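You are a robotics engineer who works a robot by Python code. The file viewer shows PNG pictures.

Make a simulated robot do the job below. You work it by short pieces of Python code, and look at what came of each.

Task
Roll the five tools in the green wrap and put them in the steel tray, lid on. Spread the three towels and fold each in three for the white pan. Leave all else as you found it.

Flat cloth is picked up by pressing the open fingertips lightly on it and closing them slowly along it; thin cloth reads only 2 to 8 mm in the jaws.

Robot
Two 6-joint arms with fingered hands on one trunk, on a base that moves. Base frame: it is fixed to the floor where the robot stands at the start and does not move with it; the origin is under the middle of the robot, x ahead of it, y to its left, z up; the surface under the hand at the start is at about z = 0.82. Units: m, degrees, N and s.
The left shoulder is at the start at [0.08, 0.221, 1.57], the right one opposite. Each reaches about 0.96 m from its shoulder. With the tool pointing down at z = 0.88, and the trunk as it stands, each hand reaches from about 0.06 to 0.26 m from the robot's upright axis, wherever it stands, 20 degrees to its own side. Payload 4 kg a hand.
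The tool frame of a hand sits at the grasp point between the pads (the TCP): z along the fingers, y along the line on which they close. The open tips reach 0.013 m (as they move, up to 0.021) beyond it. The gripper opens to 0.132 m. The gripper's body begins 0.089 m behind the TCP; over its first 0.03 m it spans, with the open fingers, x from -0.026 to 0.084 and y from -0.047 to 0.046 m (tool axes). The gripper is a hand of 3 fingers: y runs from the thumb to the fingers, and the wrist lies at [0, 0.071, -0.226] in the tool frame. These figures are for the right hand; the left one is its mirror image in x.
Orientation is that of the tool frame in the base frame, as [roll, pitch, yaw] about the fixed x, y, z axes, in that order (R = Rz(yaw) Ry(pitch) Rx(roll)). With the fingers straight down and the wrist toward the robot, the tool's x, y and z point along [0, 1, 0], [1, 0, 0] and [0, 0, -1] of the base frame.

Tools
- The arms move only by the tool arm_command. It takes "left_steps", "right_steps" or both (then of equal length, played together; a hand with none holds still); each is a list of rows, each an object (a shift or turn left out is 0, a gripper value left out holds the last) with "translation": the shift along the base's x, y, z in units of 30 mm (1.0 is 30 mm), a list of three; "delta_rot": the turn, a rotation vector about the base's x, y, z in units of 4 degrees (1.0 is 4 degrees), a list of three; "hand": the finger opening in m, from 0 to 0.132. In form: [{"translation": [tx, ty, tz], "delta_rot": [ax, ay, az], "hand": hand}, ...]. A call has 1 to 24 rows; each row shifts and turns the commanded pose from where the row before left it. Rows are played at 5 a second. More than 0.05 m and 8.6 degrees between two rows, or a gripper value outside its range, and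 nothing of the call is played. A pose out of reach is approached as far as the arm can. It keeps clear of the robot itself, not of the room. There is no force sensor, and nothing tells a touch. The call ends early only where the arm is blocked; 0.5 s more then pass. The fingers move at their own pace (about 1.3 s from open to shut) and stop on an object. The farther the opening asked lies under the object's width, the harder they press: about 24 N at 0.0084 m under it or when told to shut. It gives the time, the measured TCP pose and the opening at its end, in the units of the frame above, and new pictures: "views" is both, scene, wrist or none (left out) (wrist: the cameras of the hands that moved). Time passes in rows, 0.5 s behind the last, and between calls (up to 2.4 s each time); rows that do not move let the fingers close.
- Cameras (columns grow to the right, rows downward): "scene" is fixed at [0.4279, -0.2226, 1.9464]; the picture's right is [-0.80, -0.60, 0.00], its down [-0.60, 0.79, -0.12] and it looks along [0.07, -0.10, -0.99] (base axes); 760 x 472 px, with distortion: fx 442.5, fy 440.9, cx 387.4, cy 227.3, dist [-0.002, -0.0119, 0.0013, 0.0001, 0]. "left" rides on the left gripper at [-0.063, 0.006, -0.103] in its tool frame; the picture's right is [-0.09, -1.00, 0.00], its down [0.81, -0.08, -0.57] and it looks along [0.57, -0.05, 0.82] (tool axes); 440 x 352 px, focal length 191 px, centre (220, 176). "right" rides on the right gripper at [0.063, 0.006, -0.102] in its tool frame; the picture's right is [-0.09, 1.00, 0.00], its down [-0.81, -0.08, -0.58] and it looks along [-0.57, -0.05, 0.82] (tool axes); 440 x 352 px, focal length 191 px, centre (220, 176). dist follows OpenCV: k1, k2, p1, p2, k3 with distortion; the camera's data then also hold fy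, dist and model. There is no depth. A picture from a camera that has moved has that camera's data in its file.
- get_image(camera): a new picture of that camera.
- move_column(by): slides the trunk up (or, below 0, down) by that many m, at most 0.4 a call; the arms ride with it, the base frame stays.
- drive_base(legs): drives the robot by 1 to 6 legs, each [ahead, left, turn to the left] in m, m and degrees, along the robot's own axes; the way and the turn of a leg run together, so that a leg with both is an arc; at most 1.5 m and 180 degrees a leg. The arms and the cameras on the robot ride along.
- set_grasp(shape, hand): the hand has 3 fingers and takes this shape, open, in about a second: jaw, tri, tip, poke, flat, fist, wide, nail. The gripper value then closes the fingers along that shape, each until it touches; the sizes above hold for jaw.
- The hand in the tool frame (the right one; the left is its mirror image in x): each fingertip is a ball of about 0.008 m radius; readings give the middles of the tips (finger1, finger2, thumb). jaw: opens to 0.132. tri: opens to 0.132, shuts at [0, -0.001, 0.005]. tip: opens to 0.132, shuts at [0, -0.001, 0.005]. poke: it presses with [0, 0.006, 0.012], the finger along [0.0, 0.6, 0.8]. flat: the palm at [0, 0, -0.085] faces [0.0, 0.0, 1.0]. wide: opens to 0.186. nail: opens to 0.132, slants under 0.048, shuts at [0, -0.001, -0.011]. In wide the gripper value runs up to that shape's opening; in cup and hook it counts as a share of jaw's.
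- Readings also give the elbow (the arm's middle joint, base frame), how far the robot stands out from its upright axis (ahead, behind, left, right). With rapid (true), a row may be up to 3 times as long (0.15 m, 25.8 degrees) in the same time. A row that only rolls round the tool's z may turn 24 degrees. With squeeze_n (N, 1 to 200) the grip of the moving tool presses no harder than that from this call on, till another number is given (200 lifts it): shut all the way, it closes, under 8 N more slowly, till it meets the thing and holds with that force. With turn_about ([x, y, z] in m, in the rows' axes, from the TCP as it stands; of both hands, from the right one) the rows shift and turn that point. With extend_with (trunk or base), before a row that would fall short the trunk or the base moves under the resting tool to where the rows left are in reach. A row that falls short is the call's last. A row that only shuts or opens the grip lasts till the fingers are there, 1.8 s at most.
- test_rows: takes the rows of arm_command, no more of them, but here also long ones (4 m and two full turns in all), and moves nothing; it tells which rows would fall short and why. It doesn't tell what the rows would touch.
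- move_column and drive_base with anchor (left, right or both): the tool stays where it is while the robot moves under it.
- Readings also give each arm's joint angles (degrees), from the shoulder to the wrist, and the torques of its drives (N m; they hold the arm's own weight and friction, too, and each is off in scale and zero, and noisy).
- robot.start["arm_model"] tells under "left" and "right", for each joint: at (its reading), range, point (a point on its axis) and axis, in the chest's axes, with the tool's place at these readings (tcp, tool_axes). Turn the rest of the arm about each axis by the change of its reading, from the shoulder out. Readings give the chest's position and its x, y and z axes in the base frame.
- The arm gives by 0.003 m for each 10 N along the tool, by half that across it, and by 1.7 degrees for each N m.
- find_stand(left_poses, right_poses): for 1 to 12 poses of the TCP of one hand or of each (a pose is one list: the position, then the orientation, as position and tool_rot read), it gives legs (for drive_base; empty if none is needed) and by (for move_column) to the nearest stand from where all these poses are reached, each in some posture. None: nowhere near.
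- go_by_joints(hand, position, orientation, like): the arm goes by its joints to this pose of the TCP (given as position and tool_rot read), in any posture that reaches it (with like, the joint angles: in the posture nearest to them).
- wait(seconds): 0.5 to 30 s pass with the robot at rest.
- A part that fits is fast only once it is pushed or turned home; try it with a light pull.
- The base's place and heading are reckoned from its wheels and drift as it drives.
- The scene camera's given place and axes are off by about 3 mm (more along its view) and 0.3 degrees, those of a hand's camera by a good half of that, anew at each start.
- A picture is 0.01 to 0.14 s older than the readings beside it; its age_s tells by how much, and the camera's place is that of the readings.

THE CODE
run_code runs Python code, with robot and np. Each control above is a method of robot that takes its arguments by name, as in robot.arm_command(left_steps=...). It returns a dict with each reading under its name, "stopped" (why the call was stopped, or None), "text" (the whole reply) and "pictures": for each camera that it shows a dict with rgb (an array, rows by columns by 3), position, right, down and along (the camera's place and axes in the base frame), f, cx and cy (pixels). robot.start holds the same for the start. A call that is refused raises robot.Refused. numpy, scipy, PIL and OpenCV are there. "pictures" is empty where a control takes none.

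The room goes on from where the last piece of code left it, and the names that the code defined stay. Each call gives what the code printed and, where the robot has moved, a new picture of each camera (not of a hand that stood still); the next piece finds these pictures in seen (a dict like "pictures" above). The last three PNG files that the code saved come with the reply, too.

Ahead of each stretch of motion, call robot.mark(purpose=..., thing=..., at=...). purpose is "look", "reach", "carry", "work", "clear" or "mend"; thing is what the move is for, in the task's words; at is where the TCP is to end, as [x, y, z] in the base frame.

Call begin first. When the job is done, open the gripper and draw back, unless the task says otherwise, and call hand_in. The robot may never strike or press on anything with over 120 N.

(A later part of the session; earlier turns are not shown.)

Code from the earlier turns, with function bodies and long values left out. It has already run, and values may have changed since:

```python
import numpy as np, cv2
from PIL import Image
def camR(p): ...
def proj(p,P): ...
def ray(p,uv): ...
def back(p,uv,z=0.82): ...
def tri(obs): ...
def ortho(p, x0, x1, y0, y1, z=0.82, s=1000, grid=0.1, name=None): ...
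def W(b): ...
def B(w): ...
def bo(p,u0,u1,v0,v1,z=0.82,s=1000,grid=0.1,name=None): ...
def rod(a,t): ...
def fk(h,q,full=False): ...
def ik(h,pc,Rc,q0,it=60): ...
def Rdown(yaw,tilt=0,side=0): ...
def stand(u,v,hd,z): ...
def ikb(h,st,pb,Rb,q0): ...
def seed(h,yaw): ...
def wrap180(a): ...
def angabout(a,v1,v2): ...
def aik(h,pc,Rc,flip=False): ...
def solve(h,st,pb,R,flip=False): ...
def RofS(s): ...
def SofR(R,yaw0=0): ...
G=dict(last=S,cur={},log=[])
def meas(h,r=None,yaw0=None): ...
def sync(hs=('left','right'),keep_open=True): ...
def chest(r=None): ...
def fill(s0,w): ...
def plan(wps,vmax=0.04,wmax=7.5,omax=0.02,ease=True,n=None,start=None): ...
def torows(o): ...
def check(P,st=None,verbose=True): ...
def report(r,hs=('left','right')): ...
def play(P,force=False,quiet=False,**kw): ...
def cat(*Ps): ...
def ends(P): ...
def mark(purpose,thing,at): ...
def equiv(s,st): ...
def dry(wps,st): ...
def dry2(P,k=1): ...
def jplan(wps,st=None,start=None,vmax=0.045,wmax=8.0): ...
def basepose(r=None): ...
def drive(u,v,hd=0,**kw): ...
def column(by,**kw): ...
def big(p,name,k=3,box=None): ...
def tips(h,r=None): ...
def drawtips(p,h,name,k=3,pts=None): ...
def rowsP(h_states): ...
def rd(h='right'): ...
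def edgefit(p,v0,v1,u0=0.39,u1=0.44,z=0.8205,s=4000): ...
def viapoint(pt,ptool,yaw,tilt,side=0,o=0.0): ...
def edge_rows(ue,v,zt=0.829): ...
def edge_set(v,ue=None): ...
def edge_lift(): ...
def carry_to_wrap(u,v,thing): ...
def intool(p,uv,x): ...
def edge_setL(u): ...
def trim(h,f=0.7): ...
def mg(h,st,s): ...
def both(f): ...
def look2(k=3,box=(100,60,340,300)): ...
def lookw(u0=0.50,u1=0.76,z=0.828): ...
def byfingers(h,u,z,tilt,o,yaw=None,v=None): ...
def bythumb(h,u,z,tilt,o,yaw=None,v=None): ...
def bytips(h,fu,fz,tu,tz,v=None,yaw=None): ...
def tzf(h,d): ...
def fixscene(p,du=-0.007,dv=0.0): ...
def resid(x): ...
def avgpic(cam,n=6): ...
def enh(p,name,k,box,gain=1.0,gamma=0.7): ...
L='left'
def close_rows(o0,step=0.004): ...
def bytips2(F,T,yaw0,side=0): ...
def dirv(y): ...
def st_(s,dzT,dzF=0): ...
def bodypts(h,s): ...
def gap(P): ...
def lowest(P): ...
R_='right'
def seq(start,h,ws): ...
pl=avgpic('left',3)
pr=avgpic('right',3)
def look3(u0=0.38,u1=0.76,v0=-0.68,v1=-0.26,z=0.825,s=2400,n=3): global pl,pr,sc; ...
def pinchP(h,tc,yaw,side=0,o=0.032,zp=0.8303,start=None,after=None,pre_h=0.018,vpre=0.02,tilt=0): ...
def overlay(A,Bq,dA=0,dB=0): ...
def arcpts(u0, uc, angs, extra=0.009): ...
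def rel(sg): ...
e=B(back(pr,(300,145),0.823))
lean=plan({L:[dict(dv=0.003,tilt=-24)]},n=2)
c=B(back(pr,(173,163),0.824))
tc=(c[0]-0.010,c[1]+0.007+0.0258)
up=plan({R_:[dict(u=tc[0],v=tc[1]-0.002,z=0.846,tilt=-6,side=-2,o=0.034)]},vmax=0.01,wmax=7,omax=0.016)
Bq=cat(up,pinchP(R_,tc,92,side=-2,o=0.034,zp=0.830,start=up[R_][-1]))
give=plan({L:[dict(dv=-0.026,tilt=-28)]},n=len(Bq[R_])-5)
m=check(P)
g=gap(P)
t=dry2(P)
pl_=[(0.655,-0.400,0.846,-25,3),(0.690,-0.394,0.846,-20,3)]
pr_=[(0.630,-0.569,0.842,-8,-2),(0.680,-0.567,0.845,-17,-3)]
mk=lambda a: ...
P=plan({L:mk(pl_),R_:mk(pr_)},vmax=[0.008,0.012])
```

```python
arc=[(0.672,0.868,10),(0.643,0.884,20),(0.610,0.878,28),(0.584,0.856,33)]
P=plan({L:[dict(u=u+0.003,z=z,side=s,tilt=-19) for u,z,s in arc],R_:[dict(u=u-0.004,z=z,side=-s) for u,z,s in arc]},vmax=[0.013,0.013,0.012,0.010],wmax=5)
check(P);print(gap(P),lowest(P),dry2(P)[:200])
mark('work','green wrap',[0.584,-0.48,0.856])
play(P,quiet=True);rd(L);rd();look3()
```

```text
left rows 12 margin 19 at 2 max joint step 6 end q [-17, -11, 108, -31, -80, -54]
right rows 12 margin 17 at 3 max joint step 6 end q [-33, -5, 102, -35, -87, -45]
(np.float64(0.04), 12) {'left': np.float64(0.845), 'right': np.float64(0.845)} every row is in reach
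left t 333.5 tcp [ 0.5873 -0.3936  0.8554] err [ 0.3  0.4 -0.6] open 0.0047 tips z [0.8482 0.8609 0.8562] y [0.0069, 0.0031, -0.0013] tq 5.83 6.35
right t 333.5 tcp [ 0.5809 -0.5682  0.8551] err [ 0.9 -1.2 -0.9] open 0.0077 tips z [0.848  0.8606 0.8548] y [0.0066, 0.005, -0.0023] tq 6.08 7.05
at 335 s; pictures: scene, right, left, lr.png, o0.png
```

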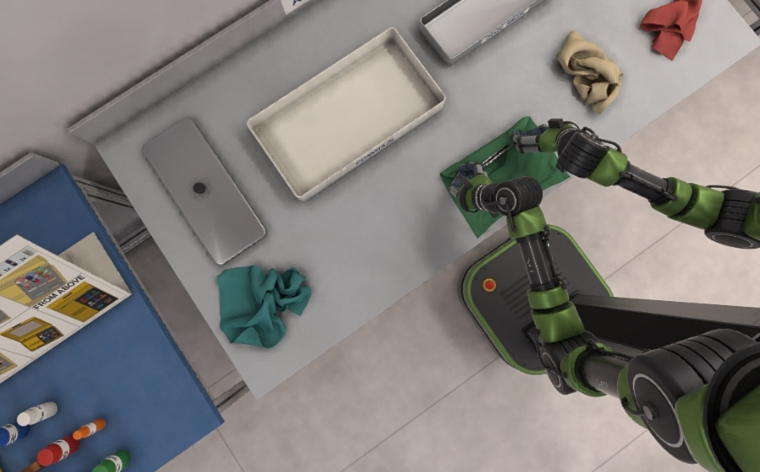

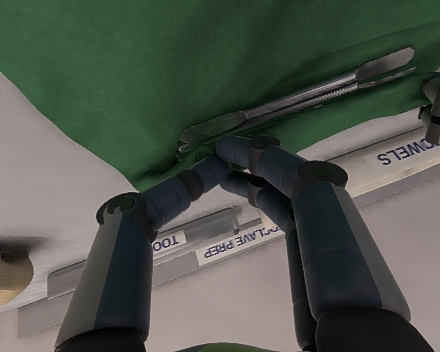

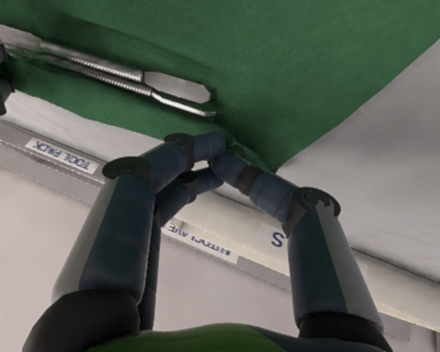

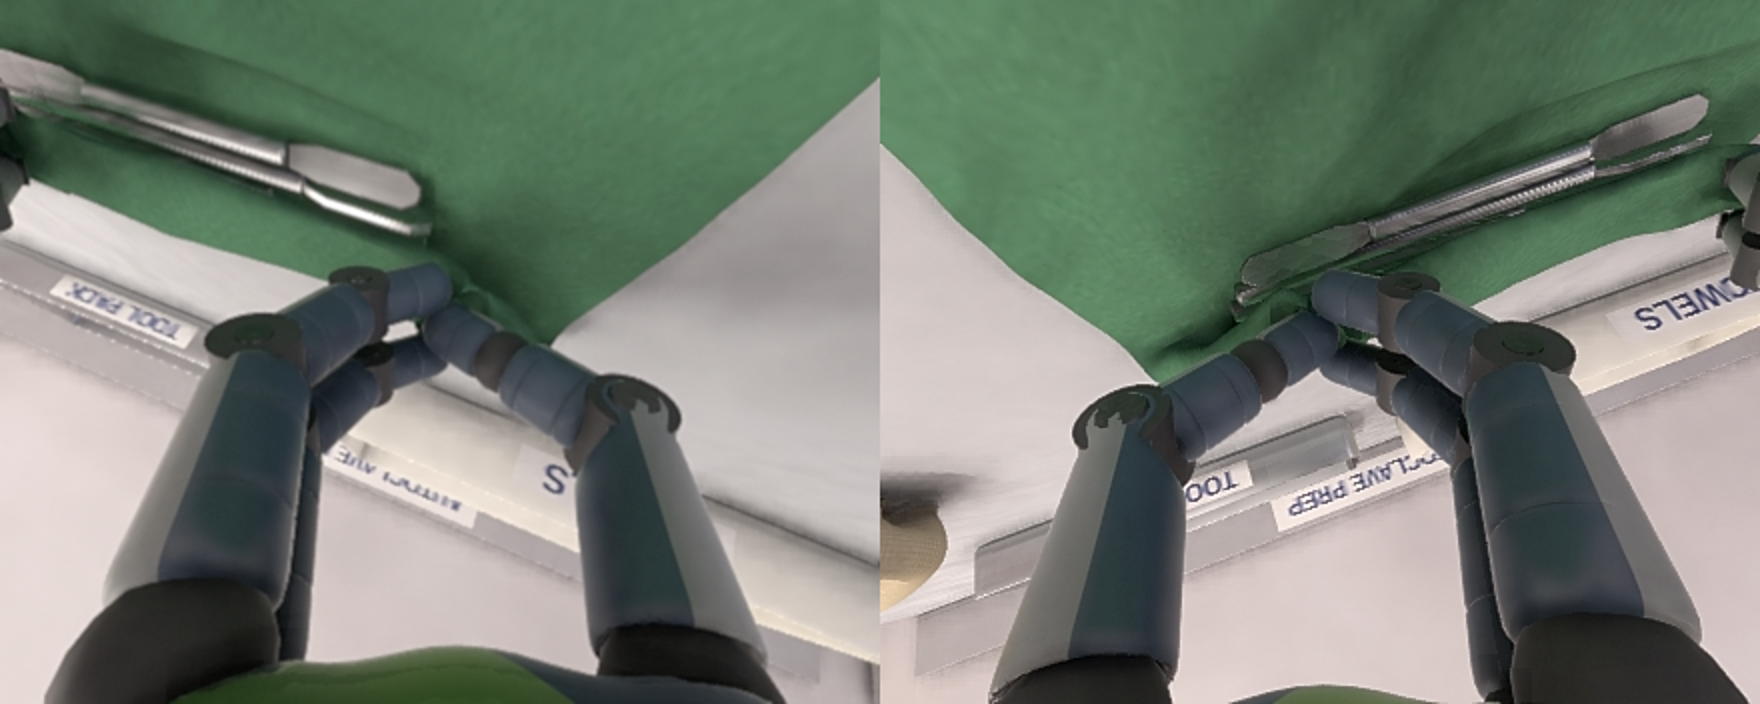

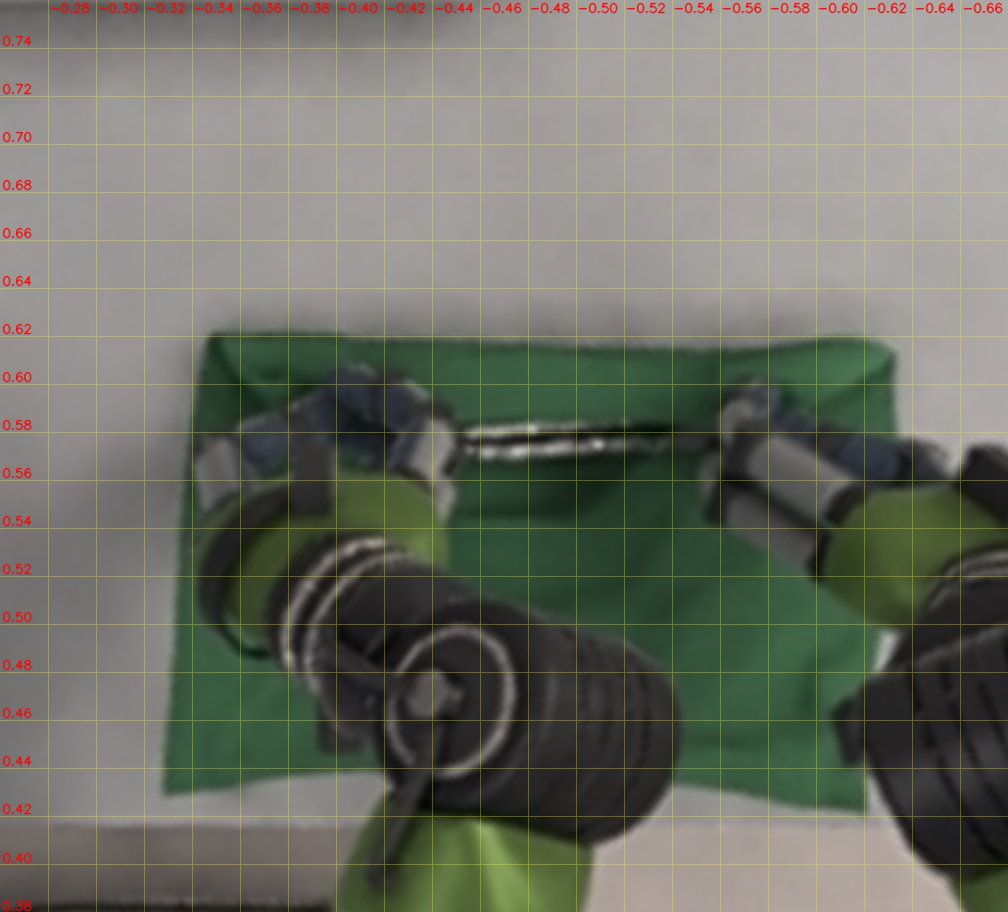

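```python
P1=plan({L:[dict(u=0.565,z=0.8465,side=34)],R_:[dict(u=0.560,z=0.8465,side=-34)]},vmax=0.008)
e=ends(P1)
def rel(sg): return [dict(o=0.010,du=-0.002),dict(o=0.022,dv=0.003*sg,du=-0.003,dz=0.003),dict(o=0.032,dz=0.012,du=-0.008,dv=0.006*sg)]
P2={**seq(e[L],L,rel(1)),**seq(e[R_],R_,rel(-1))}
P3=plan({L:[dict(u=0.51,v=-0.365,z=0.878,side=20,tilt=-15),dict(u=0.44,v=-0.348,z=0.865,side=6,tilt=-8,yaw=-90,o=0.034)],R_:[dict(u=0.51,v=-0.588,z=0.878,side=-22,tilt=-15,yaw=96),dict(u=0.437,v=-0.595,z=0.865,side=-9,tilt=-10,yaw=100,o=0.034)]},vmax=[0.025,0.03],start=ends(P2))
P=cat(P1,P2,P3);check(P);print(gap(P),lowest(P),dry2(P)[:260])
play(cat(P1,P2),quiet=True)
mark('reach','green wrap',[0.435,-0.47,0.831])
play(P3,quiet=True);rd(L);rd()
look3()
Image.fromarray(np.hstack([bo(pl,0.39,0.64,-0.48,-0.30,z=0.823,s=3600,grid=0.02),bo(pr,0.39,0.64,-0.66,-0.48,z=0.823,s=3600,grid=0.02)])).save('o1.png')
```

```text
left rows 13 margin 9 at 13 max joint step 8 end q [-18, -18, 120, -33, -106, -77]
right rows 13 margin 7 at 13 max joint step 8 end q [-37, -13, 116, -32, -108, -68]
(np.float64(0.038), 4) {'left': np.float64(0.842), 'right': np.float64(0.843)} every row is in reach
left t 338.6 tcp [ 0.4399 -0.3477  0.8643] err [-0.1  0.3 -0.7] open 0.0335 tips z [0.861  0.8642 0.8567] y [0.0238, 0.0245, -0.0266] tq 3.38 6.43
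right t 338.6 tcp [ 0.4361 -0.5969  0.8635] err [-0.9 -1.9 -1.5] open 0.0332 tips z [0.8618 0.8642 0.8554] y [0.0246, 0.0254, -0.0259] tq 3.31 6.32
at 339 s; pictures: scene, right, left, lr.png, o0.png, o1.png
```

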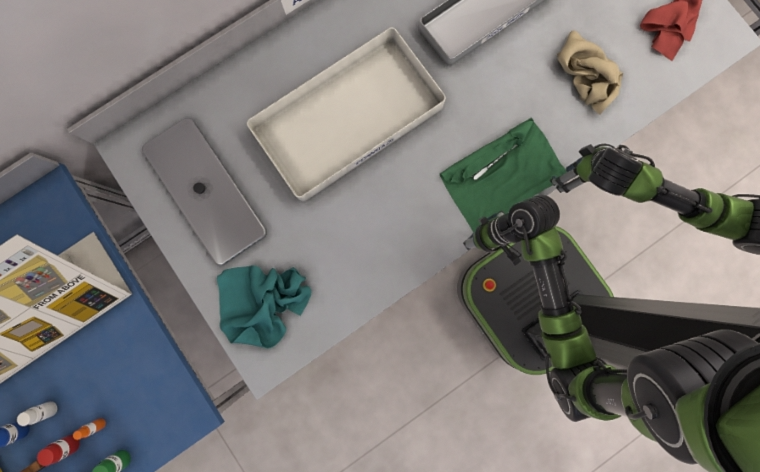

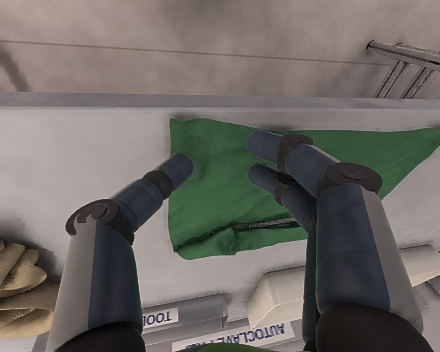

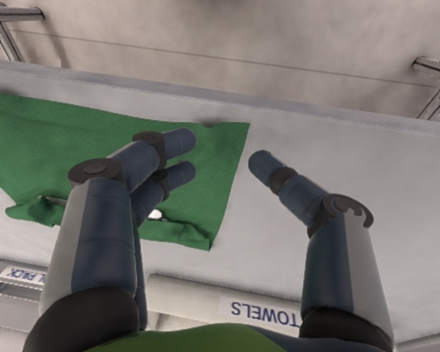

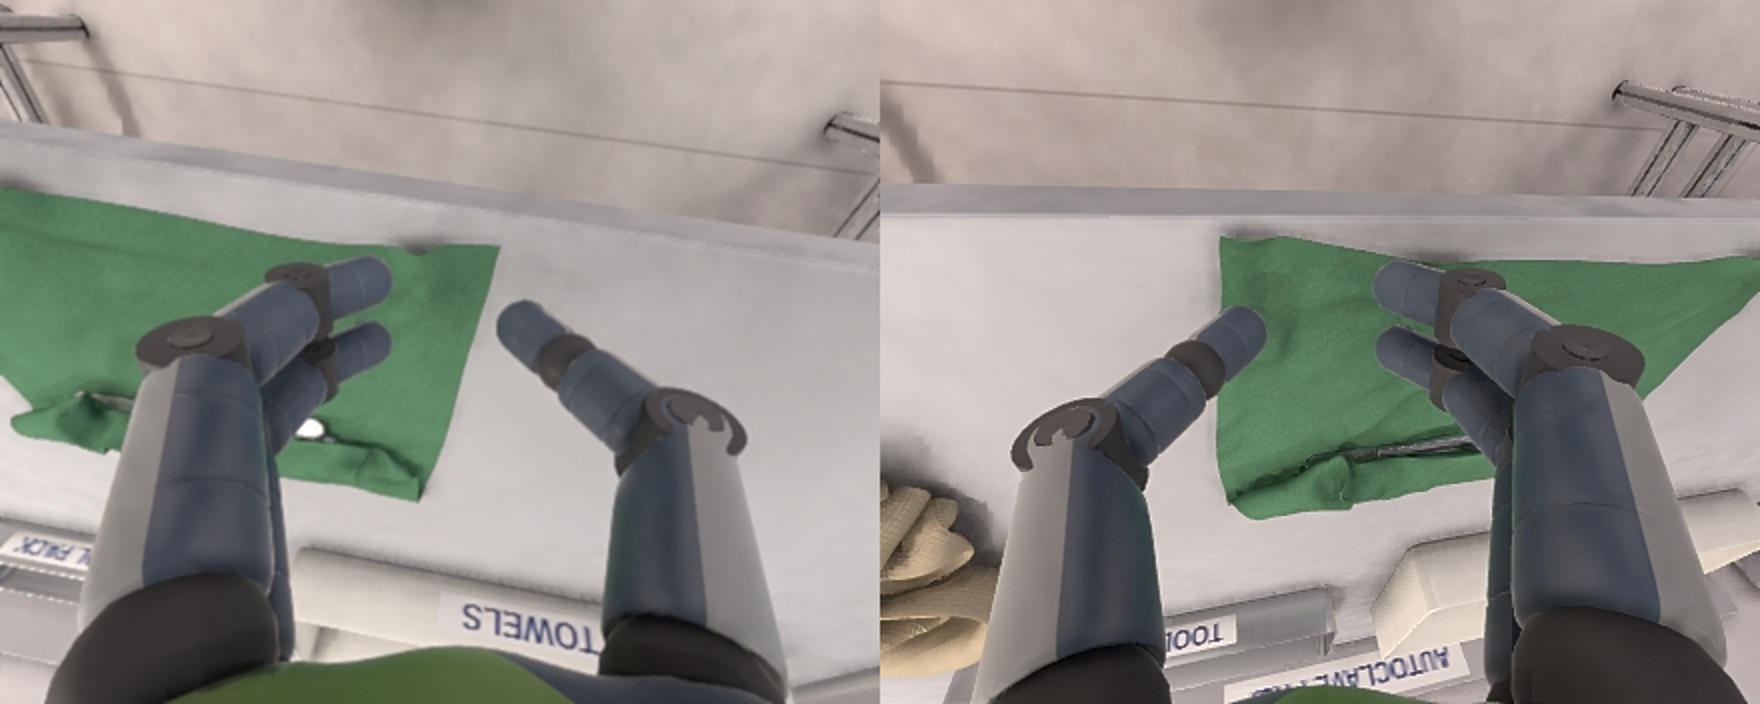

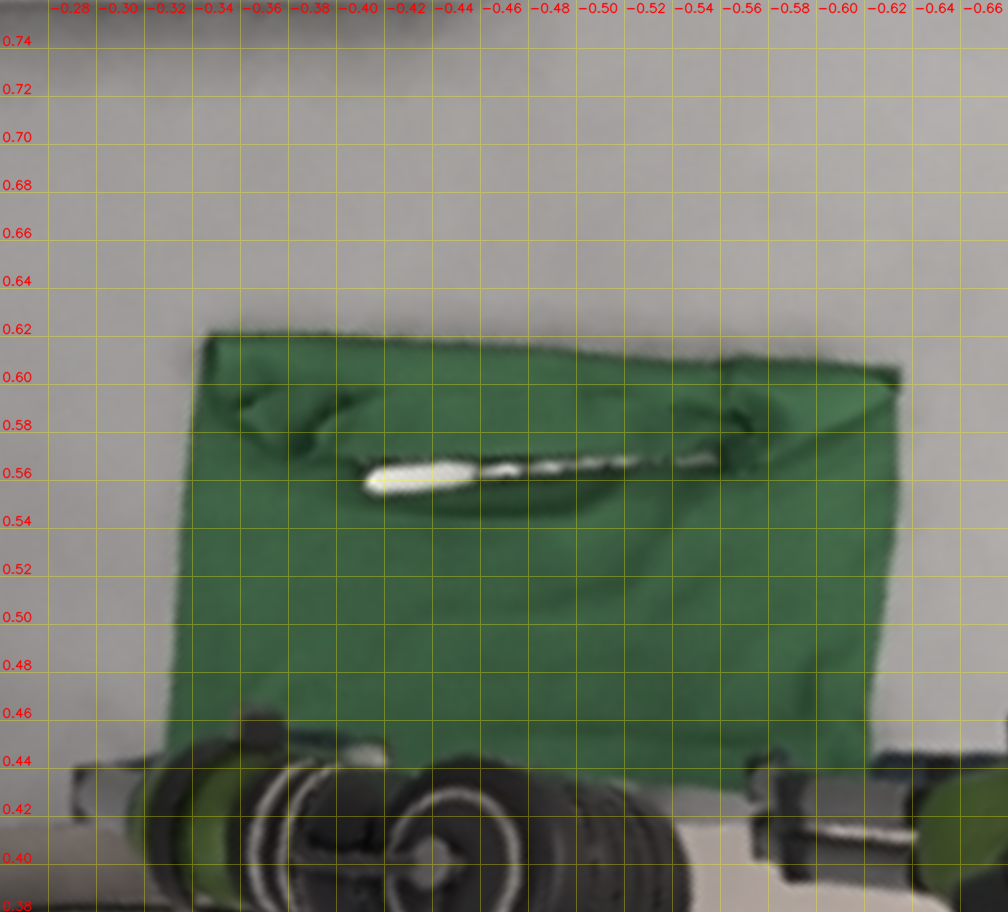

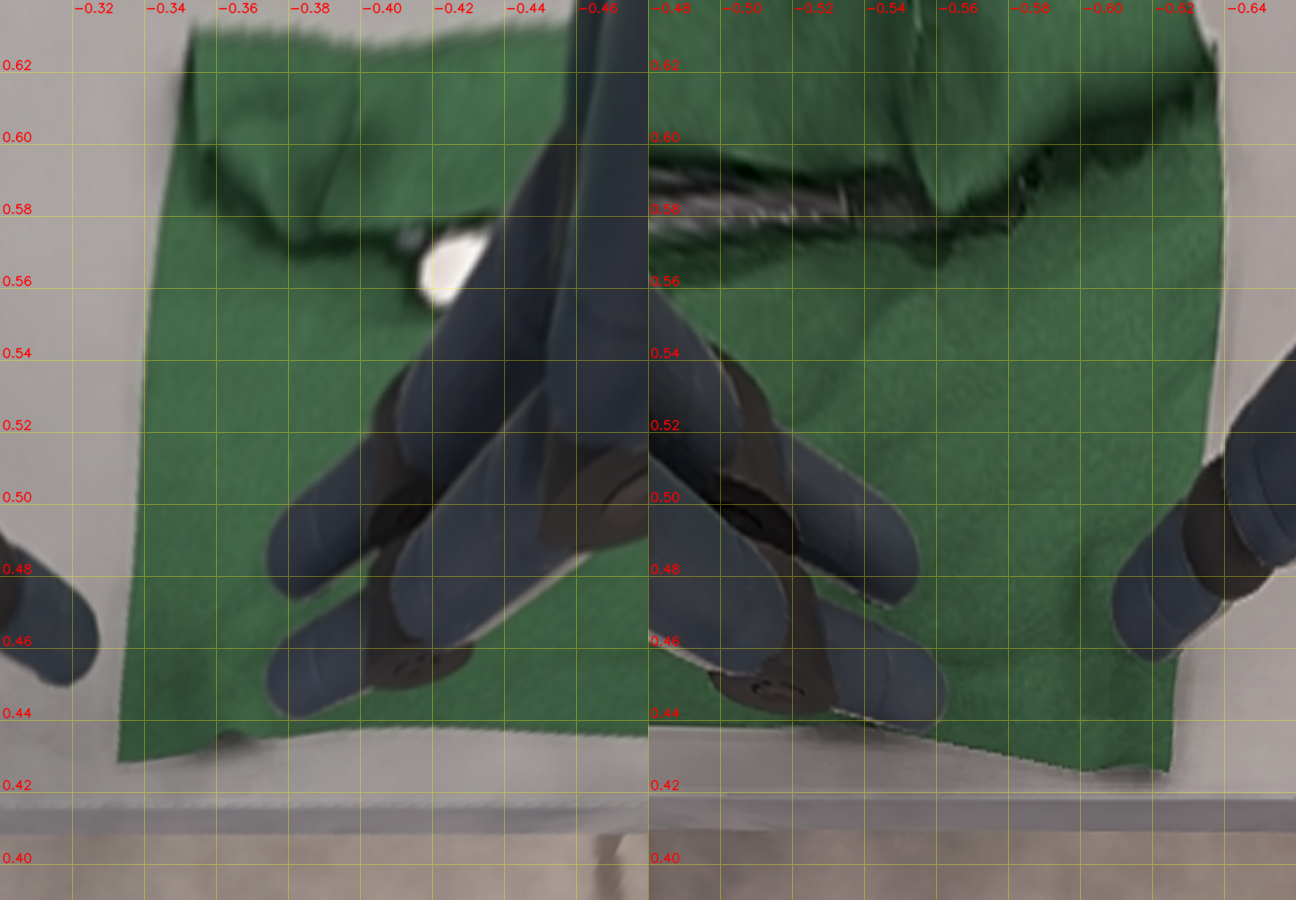

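```python
def pinchP(h,tc,yaw,side=0,o=0.032,zp=0.8303,start=None,after=None,pre_h=0.018,vpre=0.02,tilt=0,bias=0.0,step=0.0046):
    s0=(start if start is not None else G['cur'][h])
    ws=[];vm=[]
    if s0[2]>zp+pre_h+0.008:
        ws.append(dict(u=tc[0],v=tc[1],z=zp+pre_h,yaw=yaw,tilt=(s0[4]-tilt)*0.15+tilt,side=side,o=o));vm.append(vpre)
    ws+=[dict(u=tc[0],v=tc[1],z=zp+0.007,yaw=yaw,tilt=tilt,side=side,o=o),dict(z=zp)];vm+=[0.012,0.006]
    P1=plan({h:ws},vmax=vm,start={h:s0})
    d=dirv(yaw)*bias/2
    P2=seq(P1[h][-1],h,[dict(o=w['o'],u=tc[0]+d[0]*(o-w['o']),v=tc[1]+d[1]*(o-w['o'])) for w in close_rows(o,step)]+([dict(o=0.0)] if bias else []))
    if after: return cat(P1,P2,plan({h:after},vmax=0.012,start=ends(P2)))
    return cat(P1,P2)
trim(L,0.6);trim(R_,0.6)
A=pinchP(L,(0.440,-0.365),-89,side=0,o=0.033,bias=1,after=[dict(dz=0.008,tilt=-7,side=2),dict(z=0.846,dv=0.0,tilt=-22,side=4)])
hold=plan({R_:[dict(v=-0.602,z=0.858,tilt=-15)]},vmax=0.01,n=3)
Bq=pinchP(R_,(0.4405,-0.593),101,side=-1,o=0.033,bias=1,start=hold[R_][-1])
Bq=cat(hold,{R_:np.repeat(hold[R_][-1:],len(A[L])-4-2,0)},Bq)
P=overlay(A,Bq);m=check(P);g=gap(P);t=dry2(P);print(g,t[:300])
if m>=-1 and g[0]>0.0 and 'every row' in t:
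    play(P,quiet=True,squeeze_n=24);rd(L);rd();look3()
```

```text
left rows 30 margin 1 at 13 max joint step 7 end q [-12, -18, 117, -19, -100, -77]
right rows 30 margin 1 at 29 max joint step 5 end q [-43, -5, 101, -37, -114, -69]
(np.float64(0.027), 29) every row is in reach
left t 346.2 tcp [ 0.4416 -0.3819  0.8464] err [ 1.3 -0.4  0.4] open 0.0026 tips z [0.845  0.8463 0.8456] y [0.0029, 0.0076, -0.0026] tq 2.52 6.32
right t 346.2 tcp [ 0.4386 -0.5756  0.8309] err [1.3 1.2 0.6] open 0.0099 tips z [0.8292 0.8289 0.8315] y [0.0058, 0.0065, -0.0039] tq 5.23 6.31
at 346 s; pictures: scene, right, left, lr.png, o0.png
```

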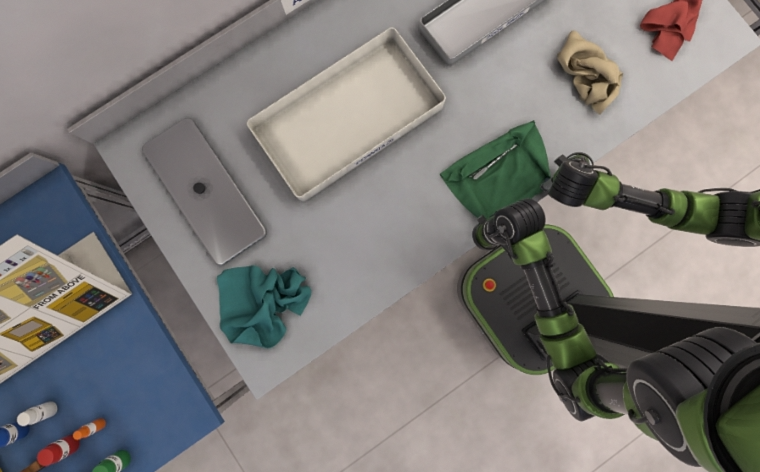

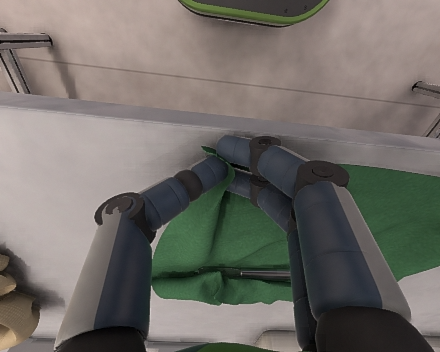

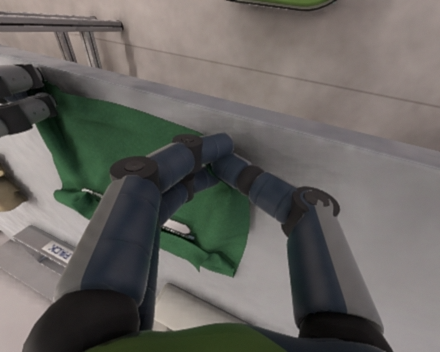

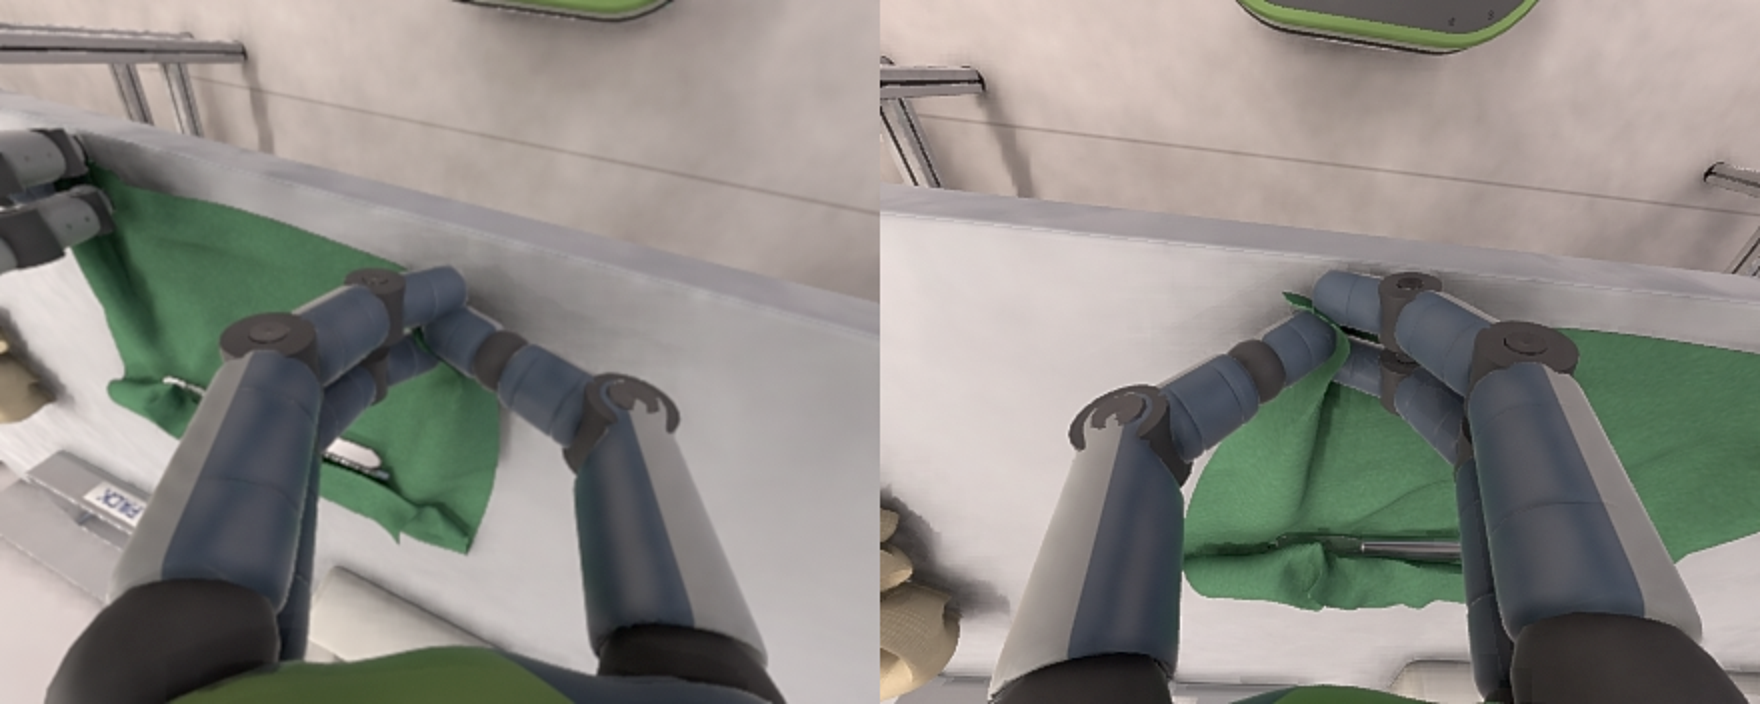

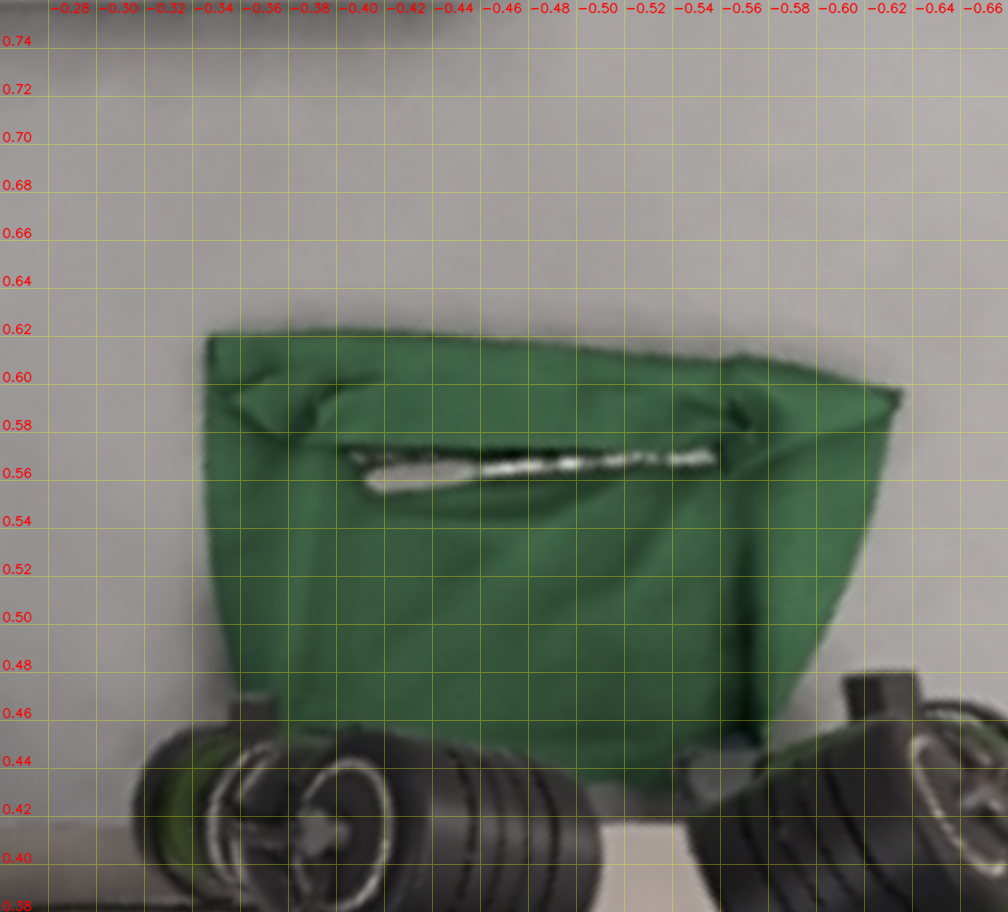

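```python
arc=[(0.450,0.866,8),(0.488,0.920,14),(0.550,0.946,14),(0.606,0.930,9),(0.643,0.886,0),(0.656,0.846,-9)]
vl=[-0.374,-0.371,-0.371,-0.371,-0.371,-0.371];vr=[-0.586,-0.592,-0.593,-0.593,-0.593,-0.593]
P=plan({L:[dict(u=u+0.002,v=v,z=z,side=s,tilt=-16,yaw=-95) for (u,z,s),v in zip(arc,vl)],R_:[dict(u=u-0.001,v=v,z=z,side=-s,tilt=-16,yaw=102) for (u,z,s),v in zip(arc,vr)]},vmax=[0.013,0.02,0.02,0.018,0.016,0.012],wmax=6)
m=check(P);print(gap(P),lowest(P),dry2(P)[:200])
if m>=0:
    mark('work','green wrap',[0.656,-0.48,0.846])
    play(P,quiet=True);rd(L);rd();look3()
```

```text
left rows 21 margin 8 at 10 max joint step 6 end q [-8, 25, 67, -24, -100, -93]
right rows 21 margin 1 at 0 max joint step 6 end q [-18, 28, 61, -24, -99, -91]
(np.float64(0.027), 0) {'left': np.float64(0.844), 'right': np.float64(0.839)} every row is in reach
left t 351.1 tcp [ 0.6578 -0.3714  0.8471] err [-0.2 -0.4  1.1] open 0.0021 tips z [0.8481 0.8435 0.8466] y [0.0029, 0.0076, -0.0026] tq 16.92 6.41
right t 351.1 tcp [ 0.6552 -0.5909  0.8457] err [ 0.2  2.1 -0.3] open 0.0054 tips z [0.8467 0.8418 0.8444] y [0.0078, 0.0069, -0.003] tq 13.99 6.8
at 351 s; pictures: scene, right, left, lr.png, o0.png
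```

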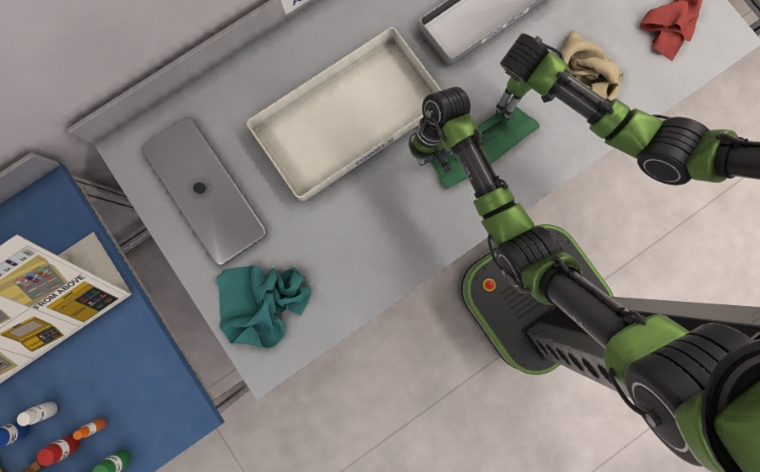

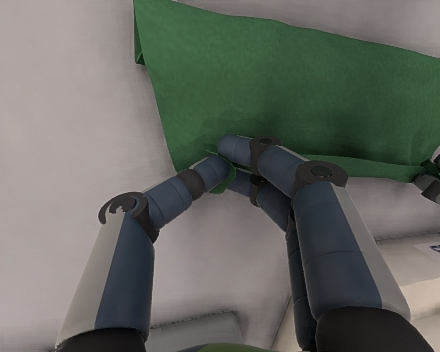

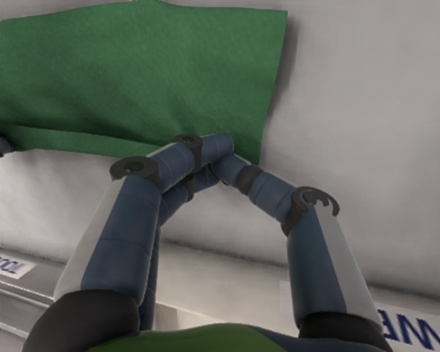

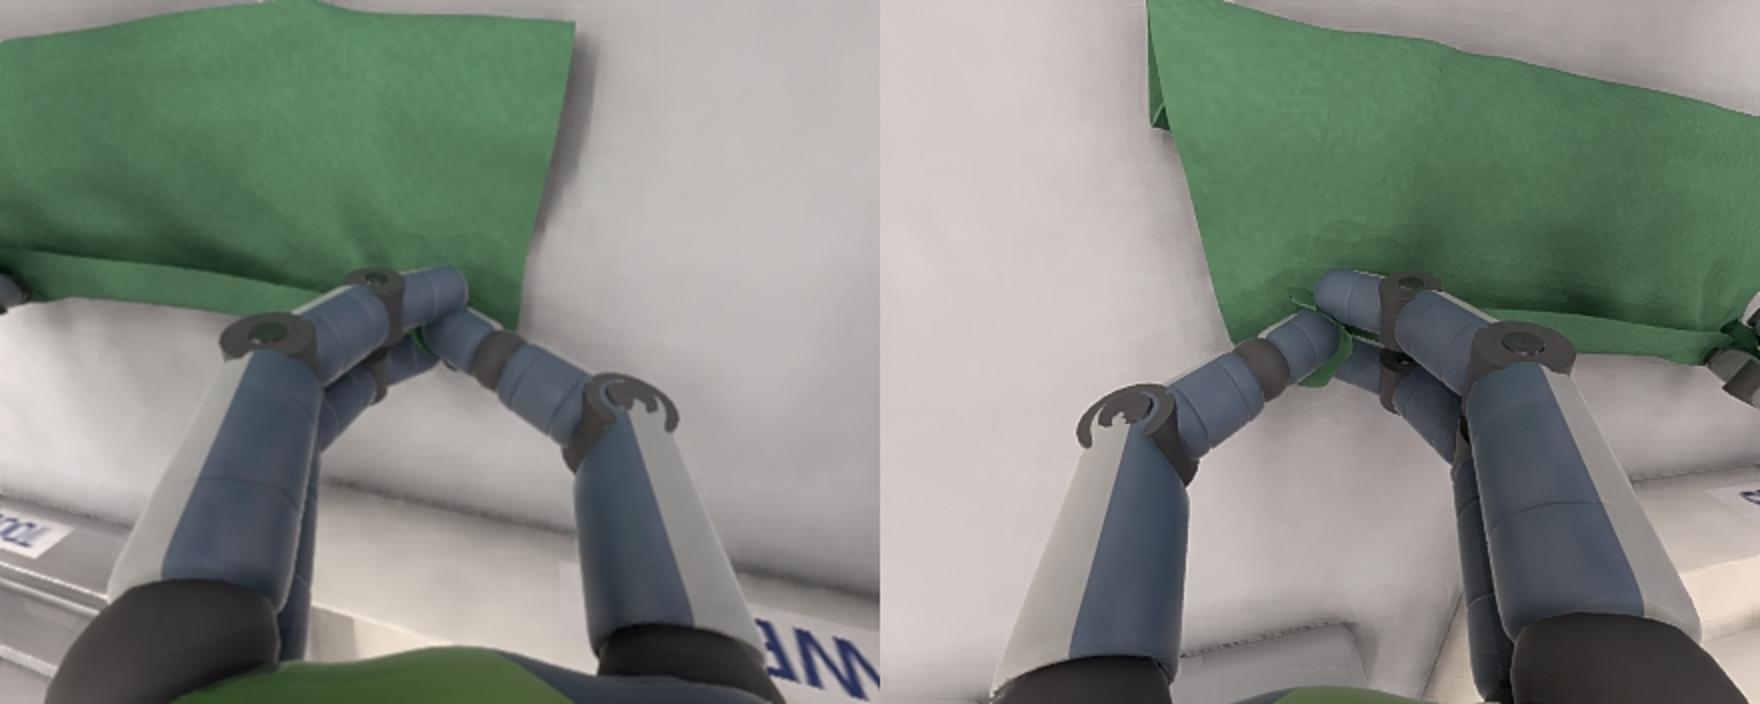

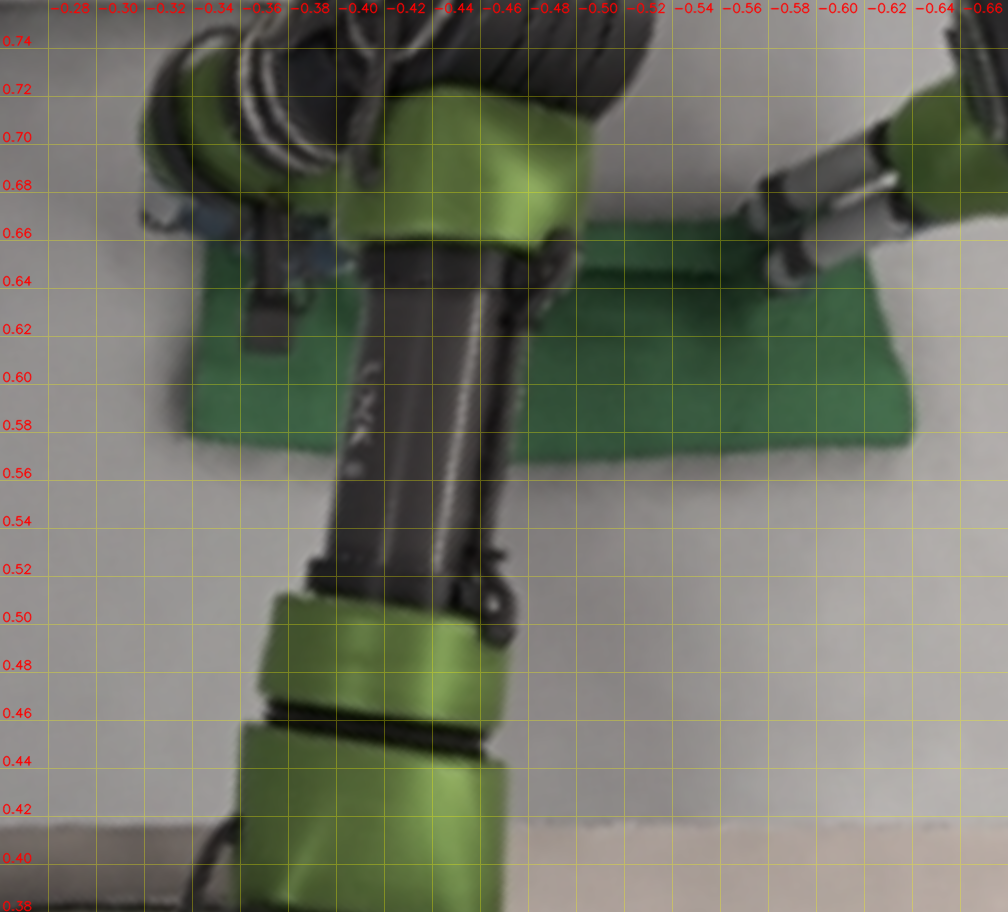

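```python
P1=plan({L:[dict(du=0.004,z=0.841,side=-12)],R_:[dict(du=0.004,z=0.841,side=12)]},n=2)
e=ends(P1)
def rel(sg): return [dict(o=0.010,du=0.002),dict(o=0.022,dv=0.003*sg,du=0.004,dz=0.002),dict(o=0.032,dz=0.012,du=0.008,dv=0.003*sg)]
P2={**seq(e[L],L,rel(1)),**seq(e[R_],R_,rel(-1))}
P3=plan({L:[dict(u=0.655,v=-0.362,z=0.882,side=-6,tilt=-8,yaw=-120,o=0.04),dict(u=0.602,v=-0.357,z=0.875,side=0,tilt=0,yaw=-174,o=0.046)],R_:[dict(u=0.65,v=-0.605,z=0.882,side=6,tilt=-8,yaw=125,o=0.04),dict(u=0.597,v=-0.62,z=0.875,side=0,tilt=0,yaw=178,o=0.046)]},vmax=0.03,wmax=8,start=ends(P2))
P=cat(P1,P2,P3);m=check(P);print(gap(P),lowest(P),dry2(P)[:260])
if m>=0:
    play(cat(P1,P2),quiet=True)
    mark('reach','green wrap',[0.60,-0.49,0.835])
    play(P3,quiet=True);rd(L);rd()
    look3()
    Image.fromarray(np.hstack([bo(pl,0.52,0.72,-0.48,-0.30,z=0.828,s=4000,grid=0.02),bo(pr,0.52,0.72,-0.67,-0.49,z=0.828,s=4000,grid=0.02)])).save('o1.png')
```

```text
left rows 17 margin 9 at 17 max joint step 8 end q [-9, -2, 105, -11, -65, -163]
right rows 17 margin 15 at 17 max joint step 8 end q [-20, 1, 103, -15, -66, -157]
(np.float64(0.032), 10) {'left': np.float64(0.841), 'right': np.float64(0.841)} every row is in reach
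left t 355.9 tcp [ 0.6009 -0.3576  0.8756] err [-1.1 -0.6  0.6] open 0.0453 tips z [0.8711 0.8707 0.8719] y [0.0319, 0.0302, -0.0317] tq 9.0 7.05
right t 355.9 tcp [ 0.599  -0.6203  0.8748] err [ 2.  -0.3 -0.2] open 0.045 tips z [0.8693 0.8681 0.8705] y [0.0315, 0.0312, -0.0315] tq 7.56 8.41
at 356 s; pictures: scene, right, left, lr.png, o0.png, o1.png
```

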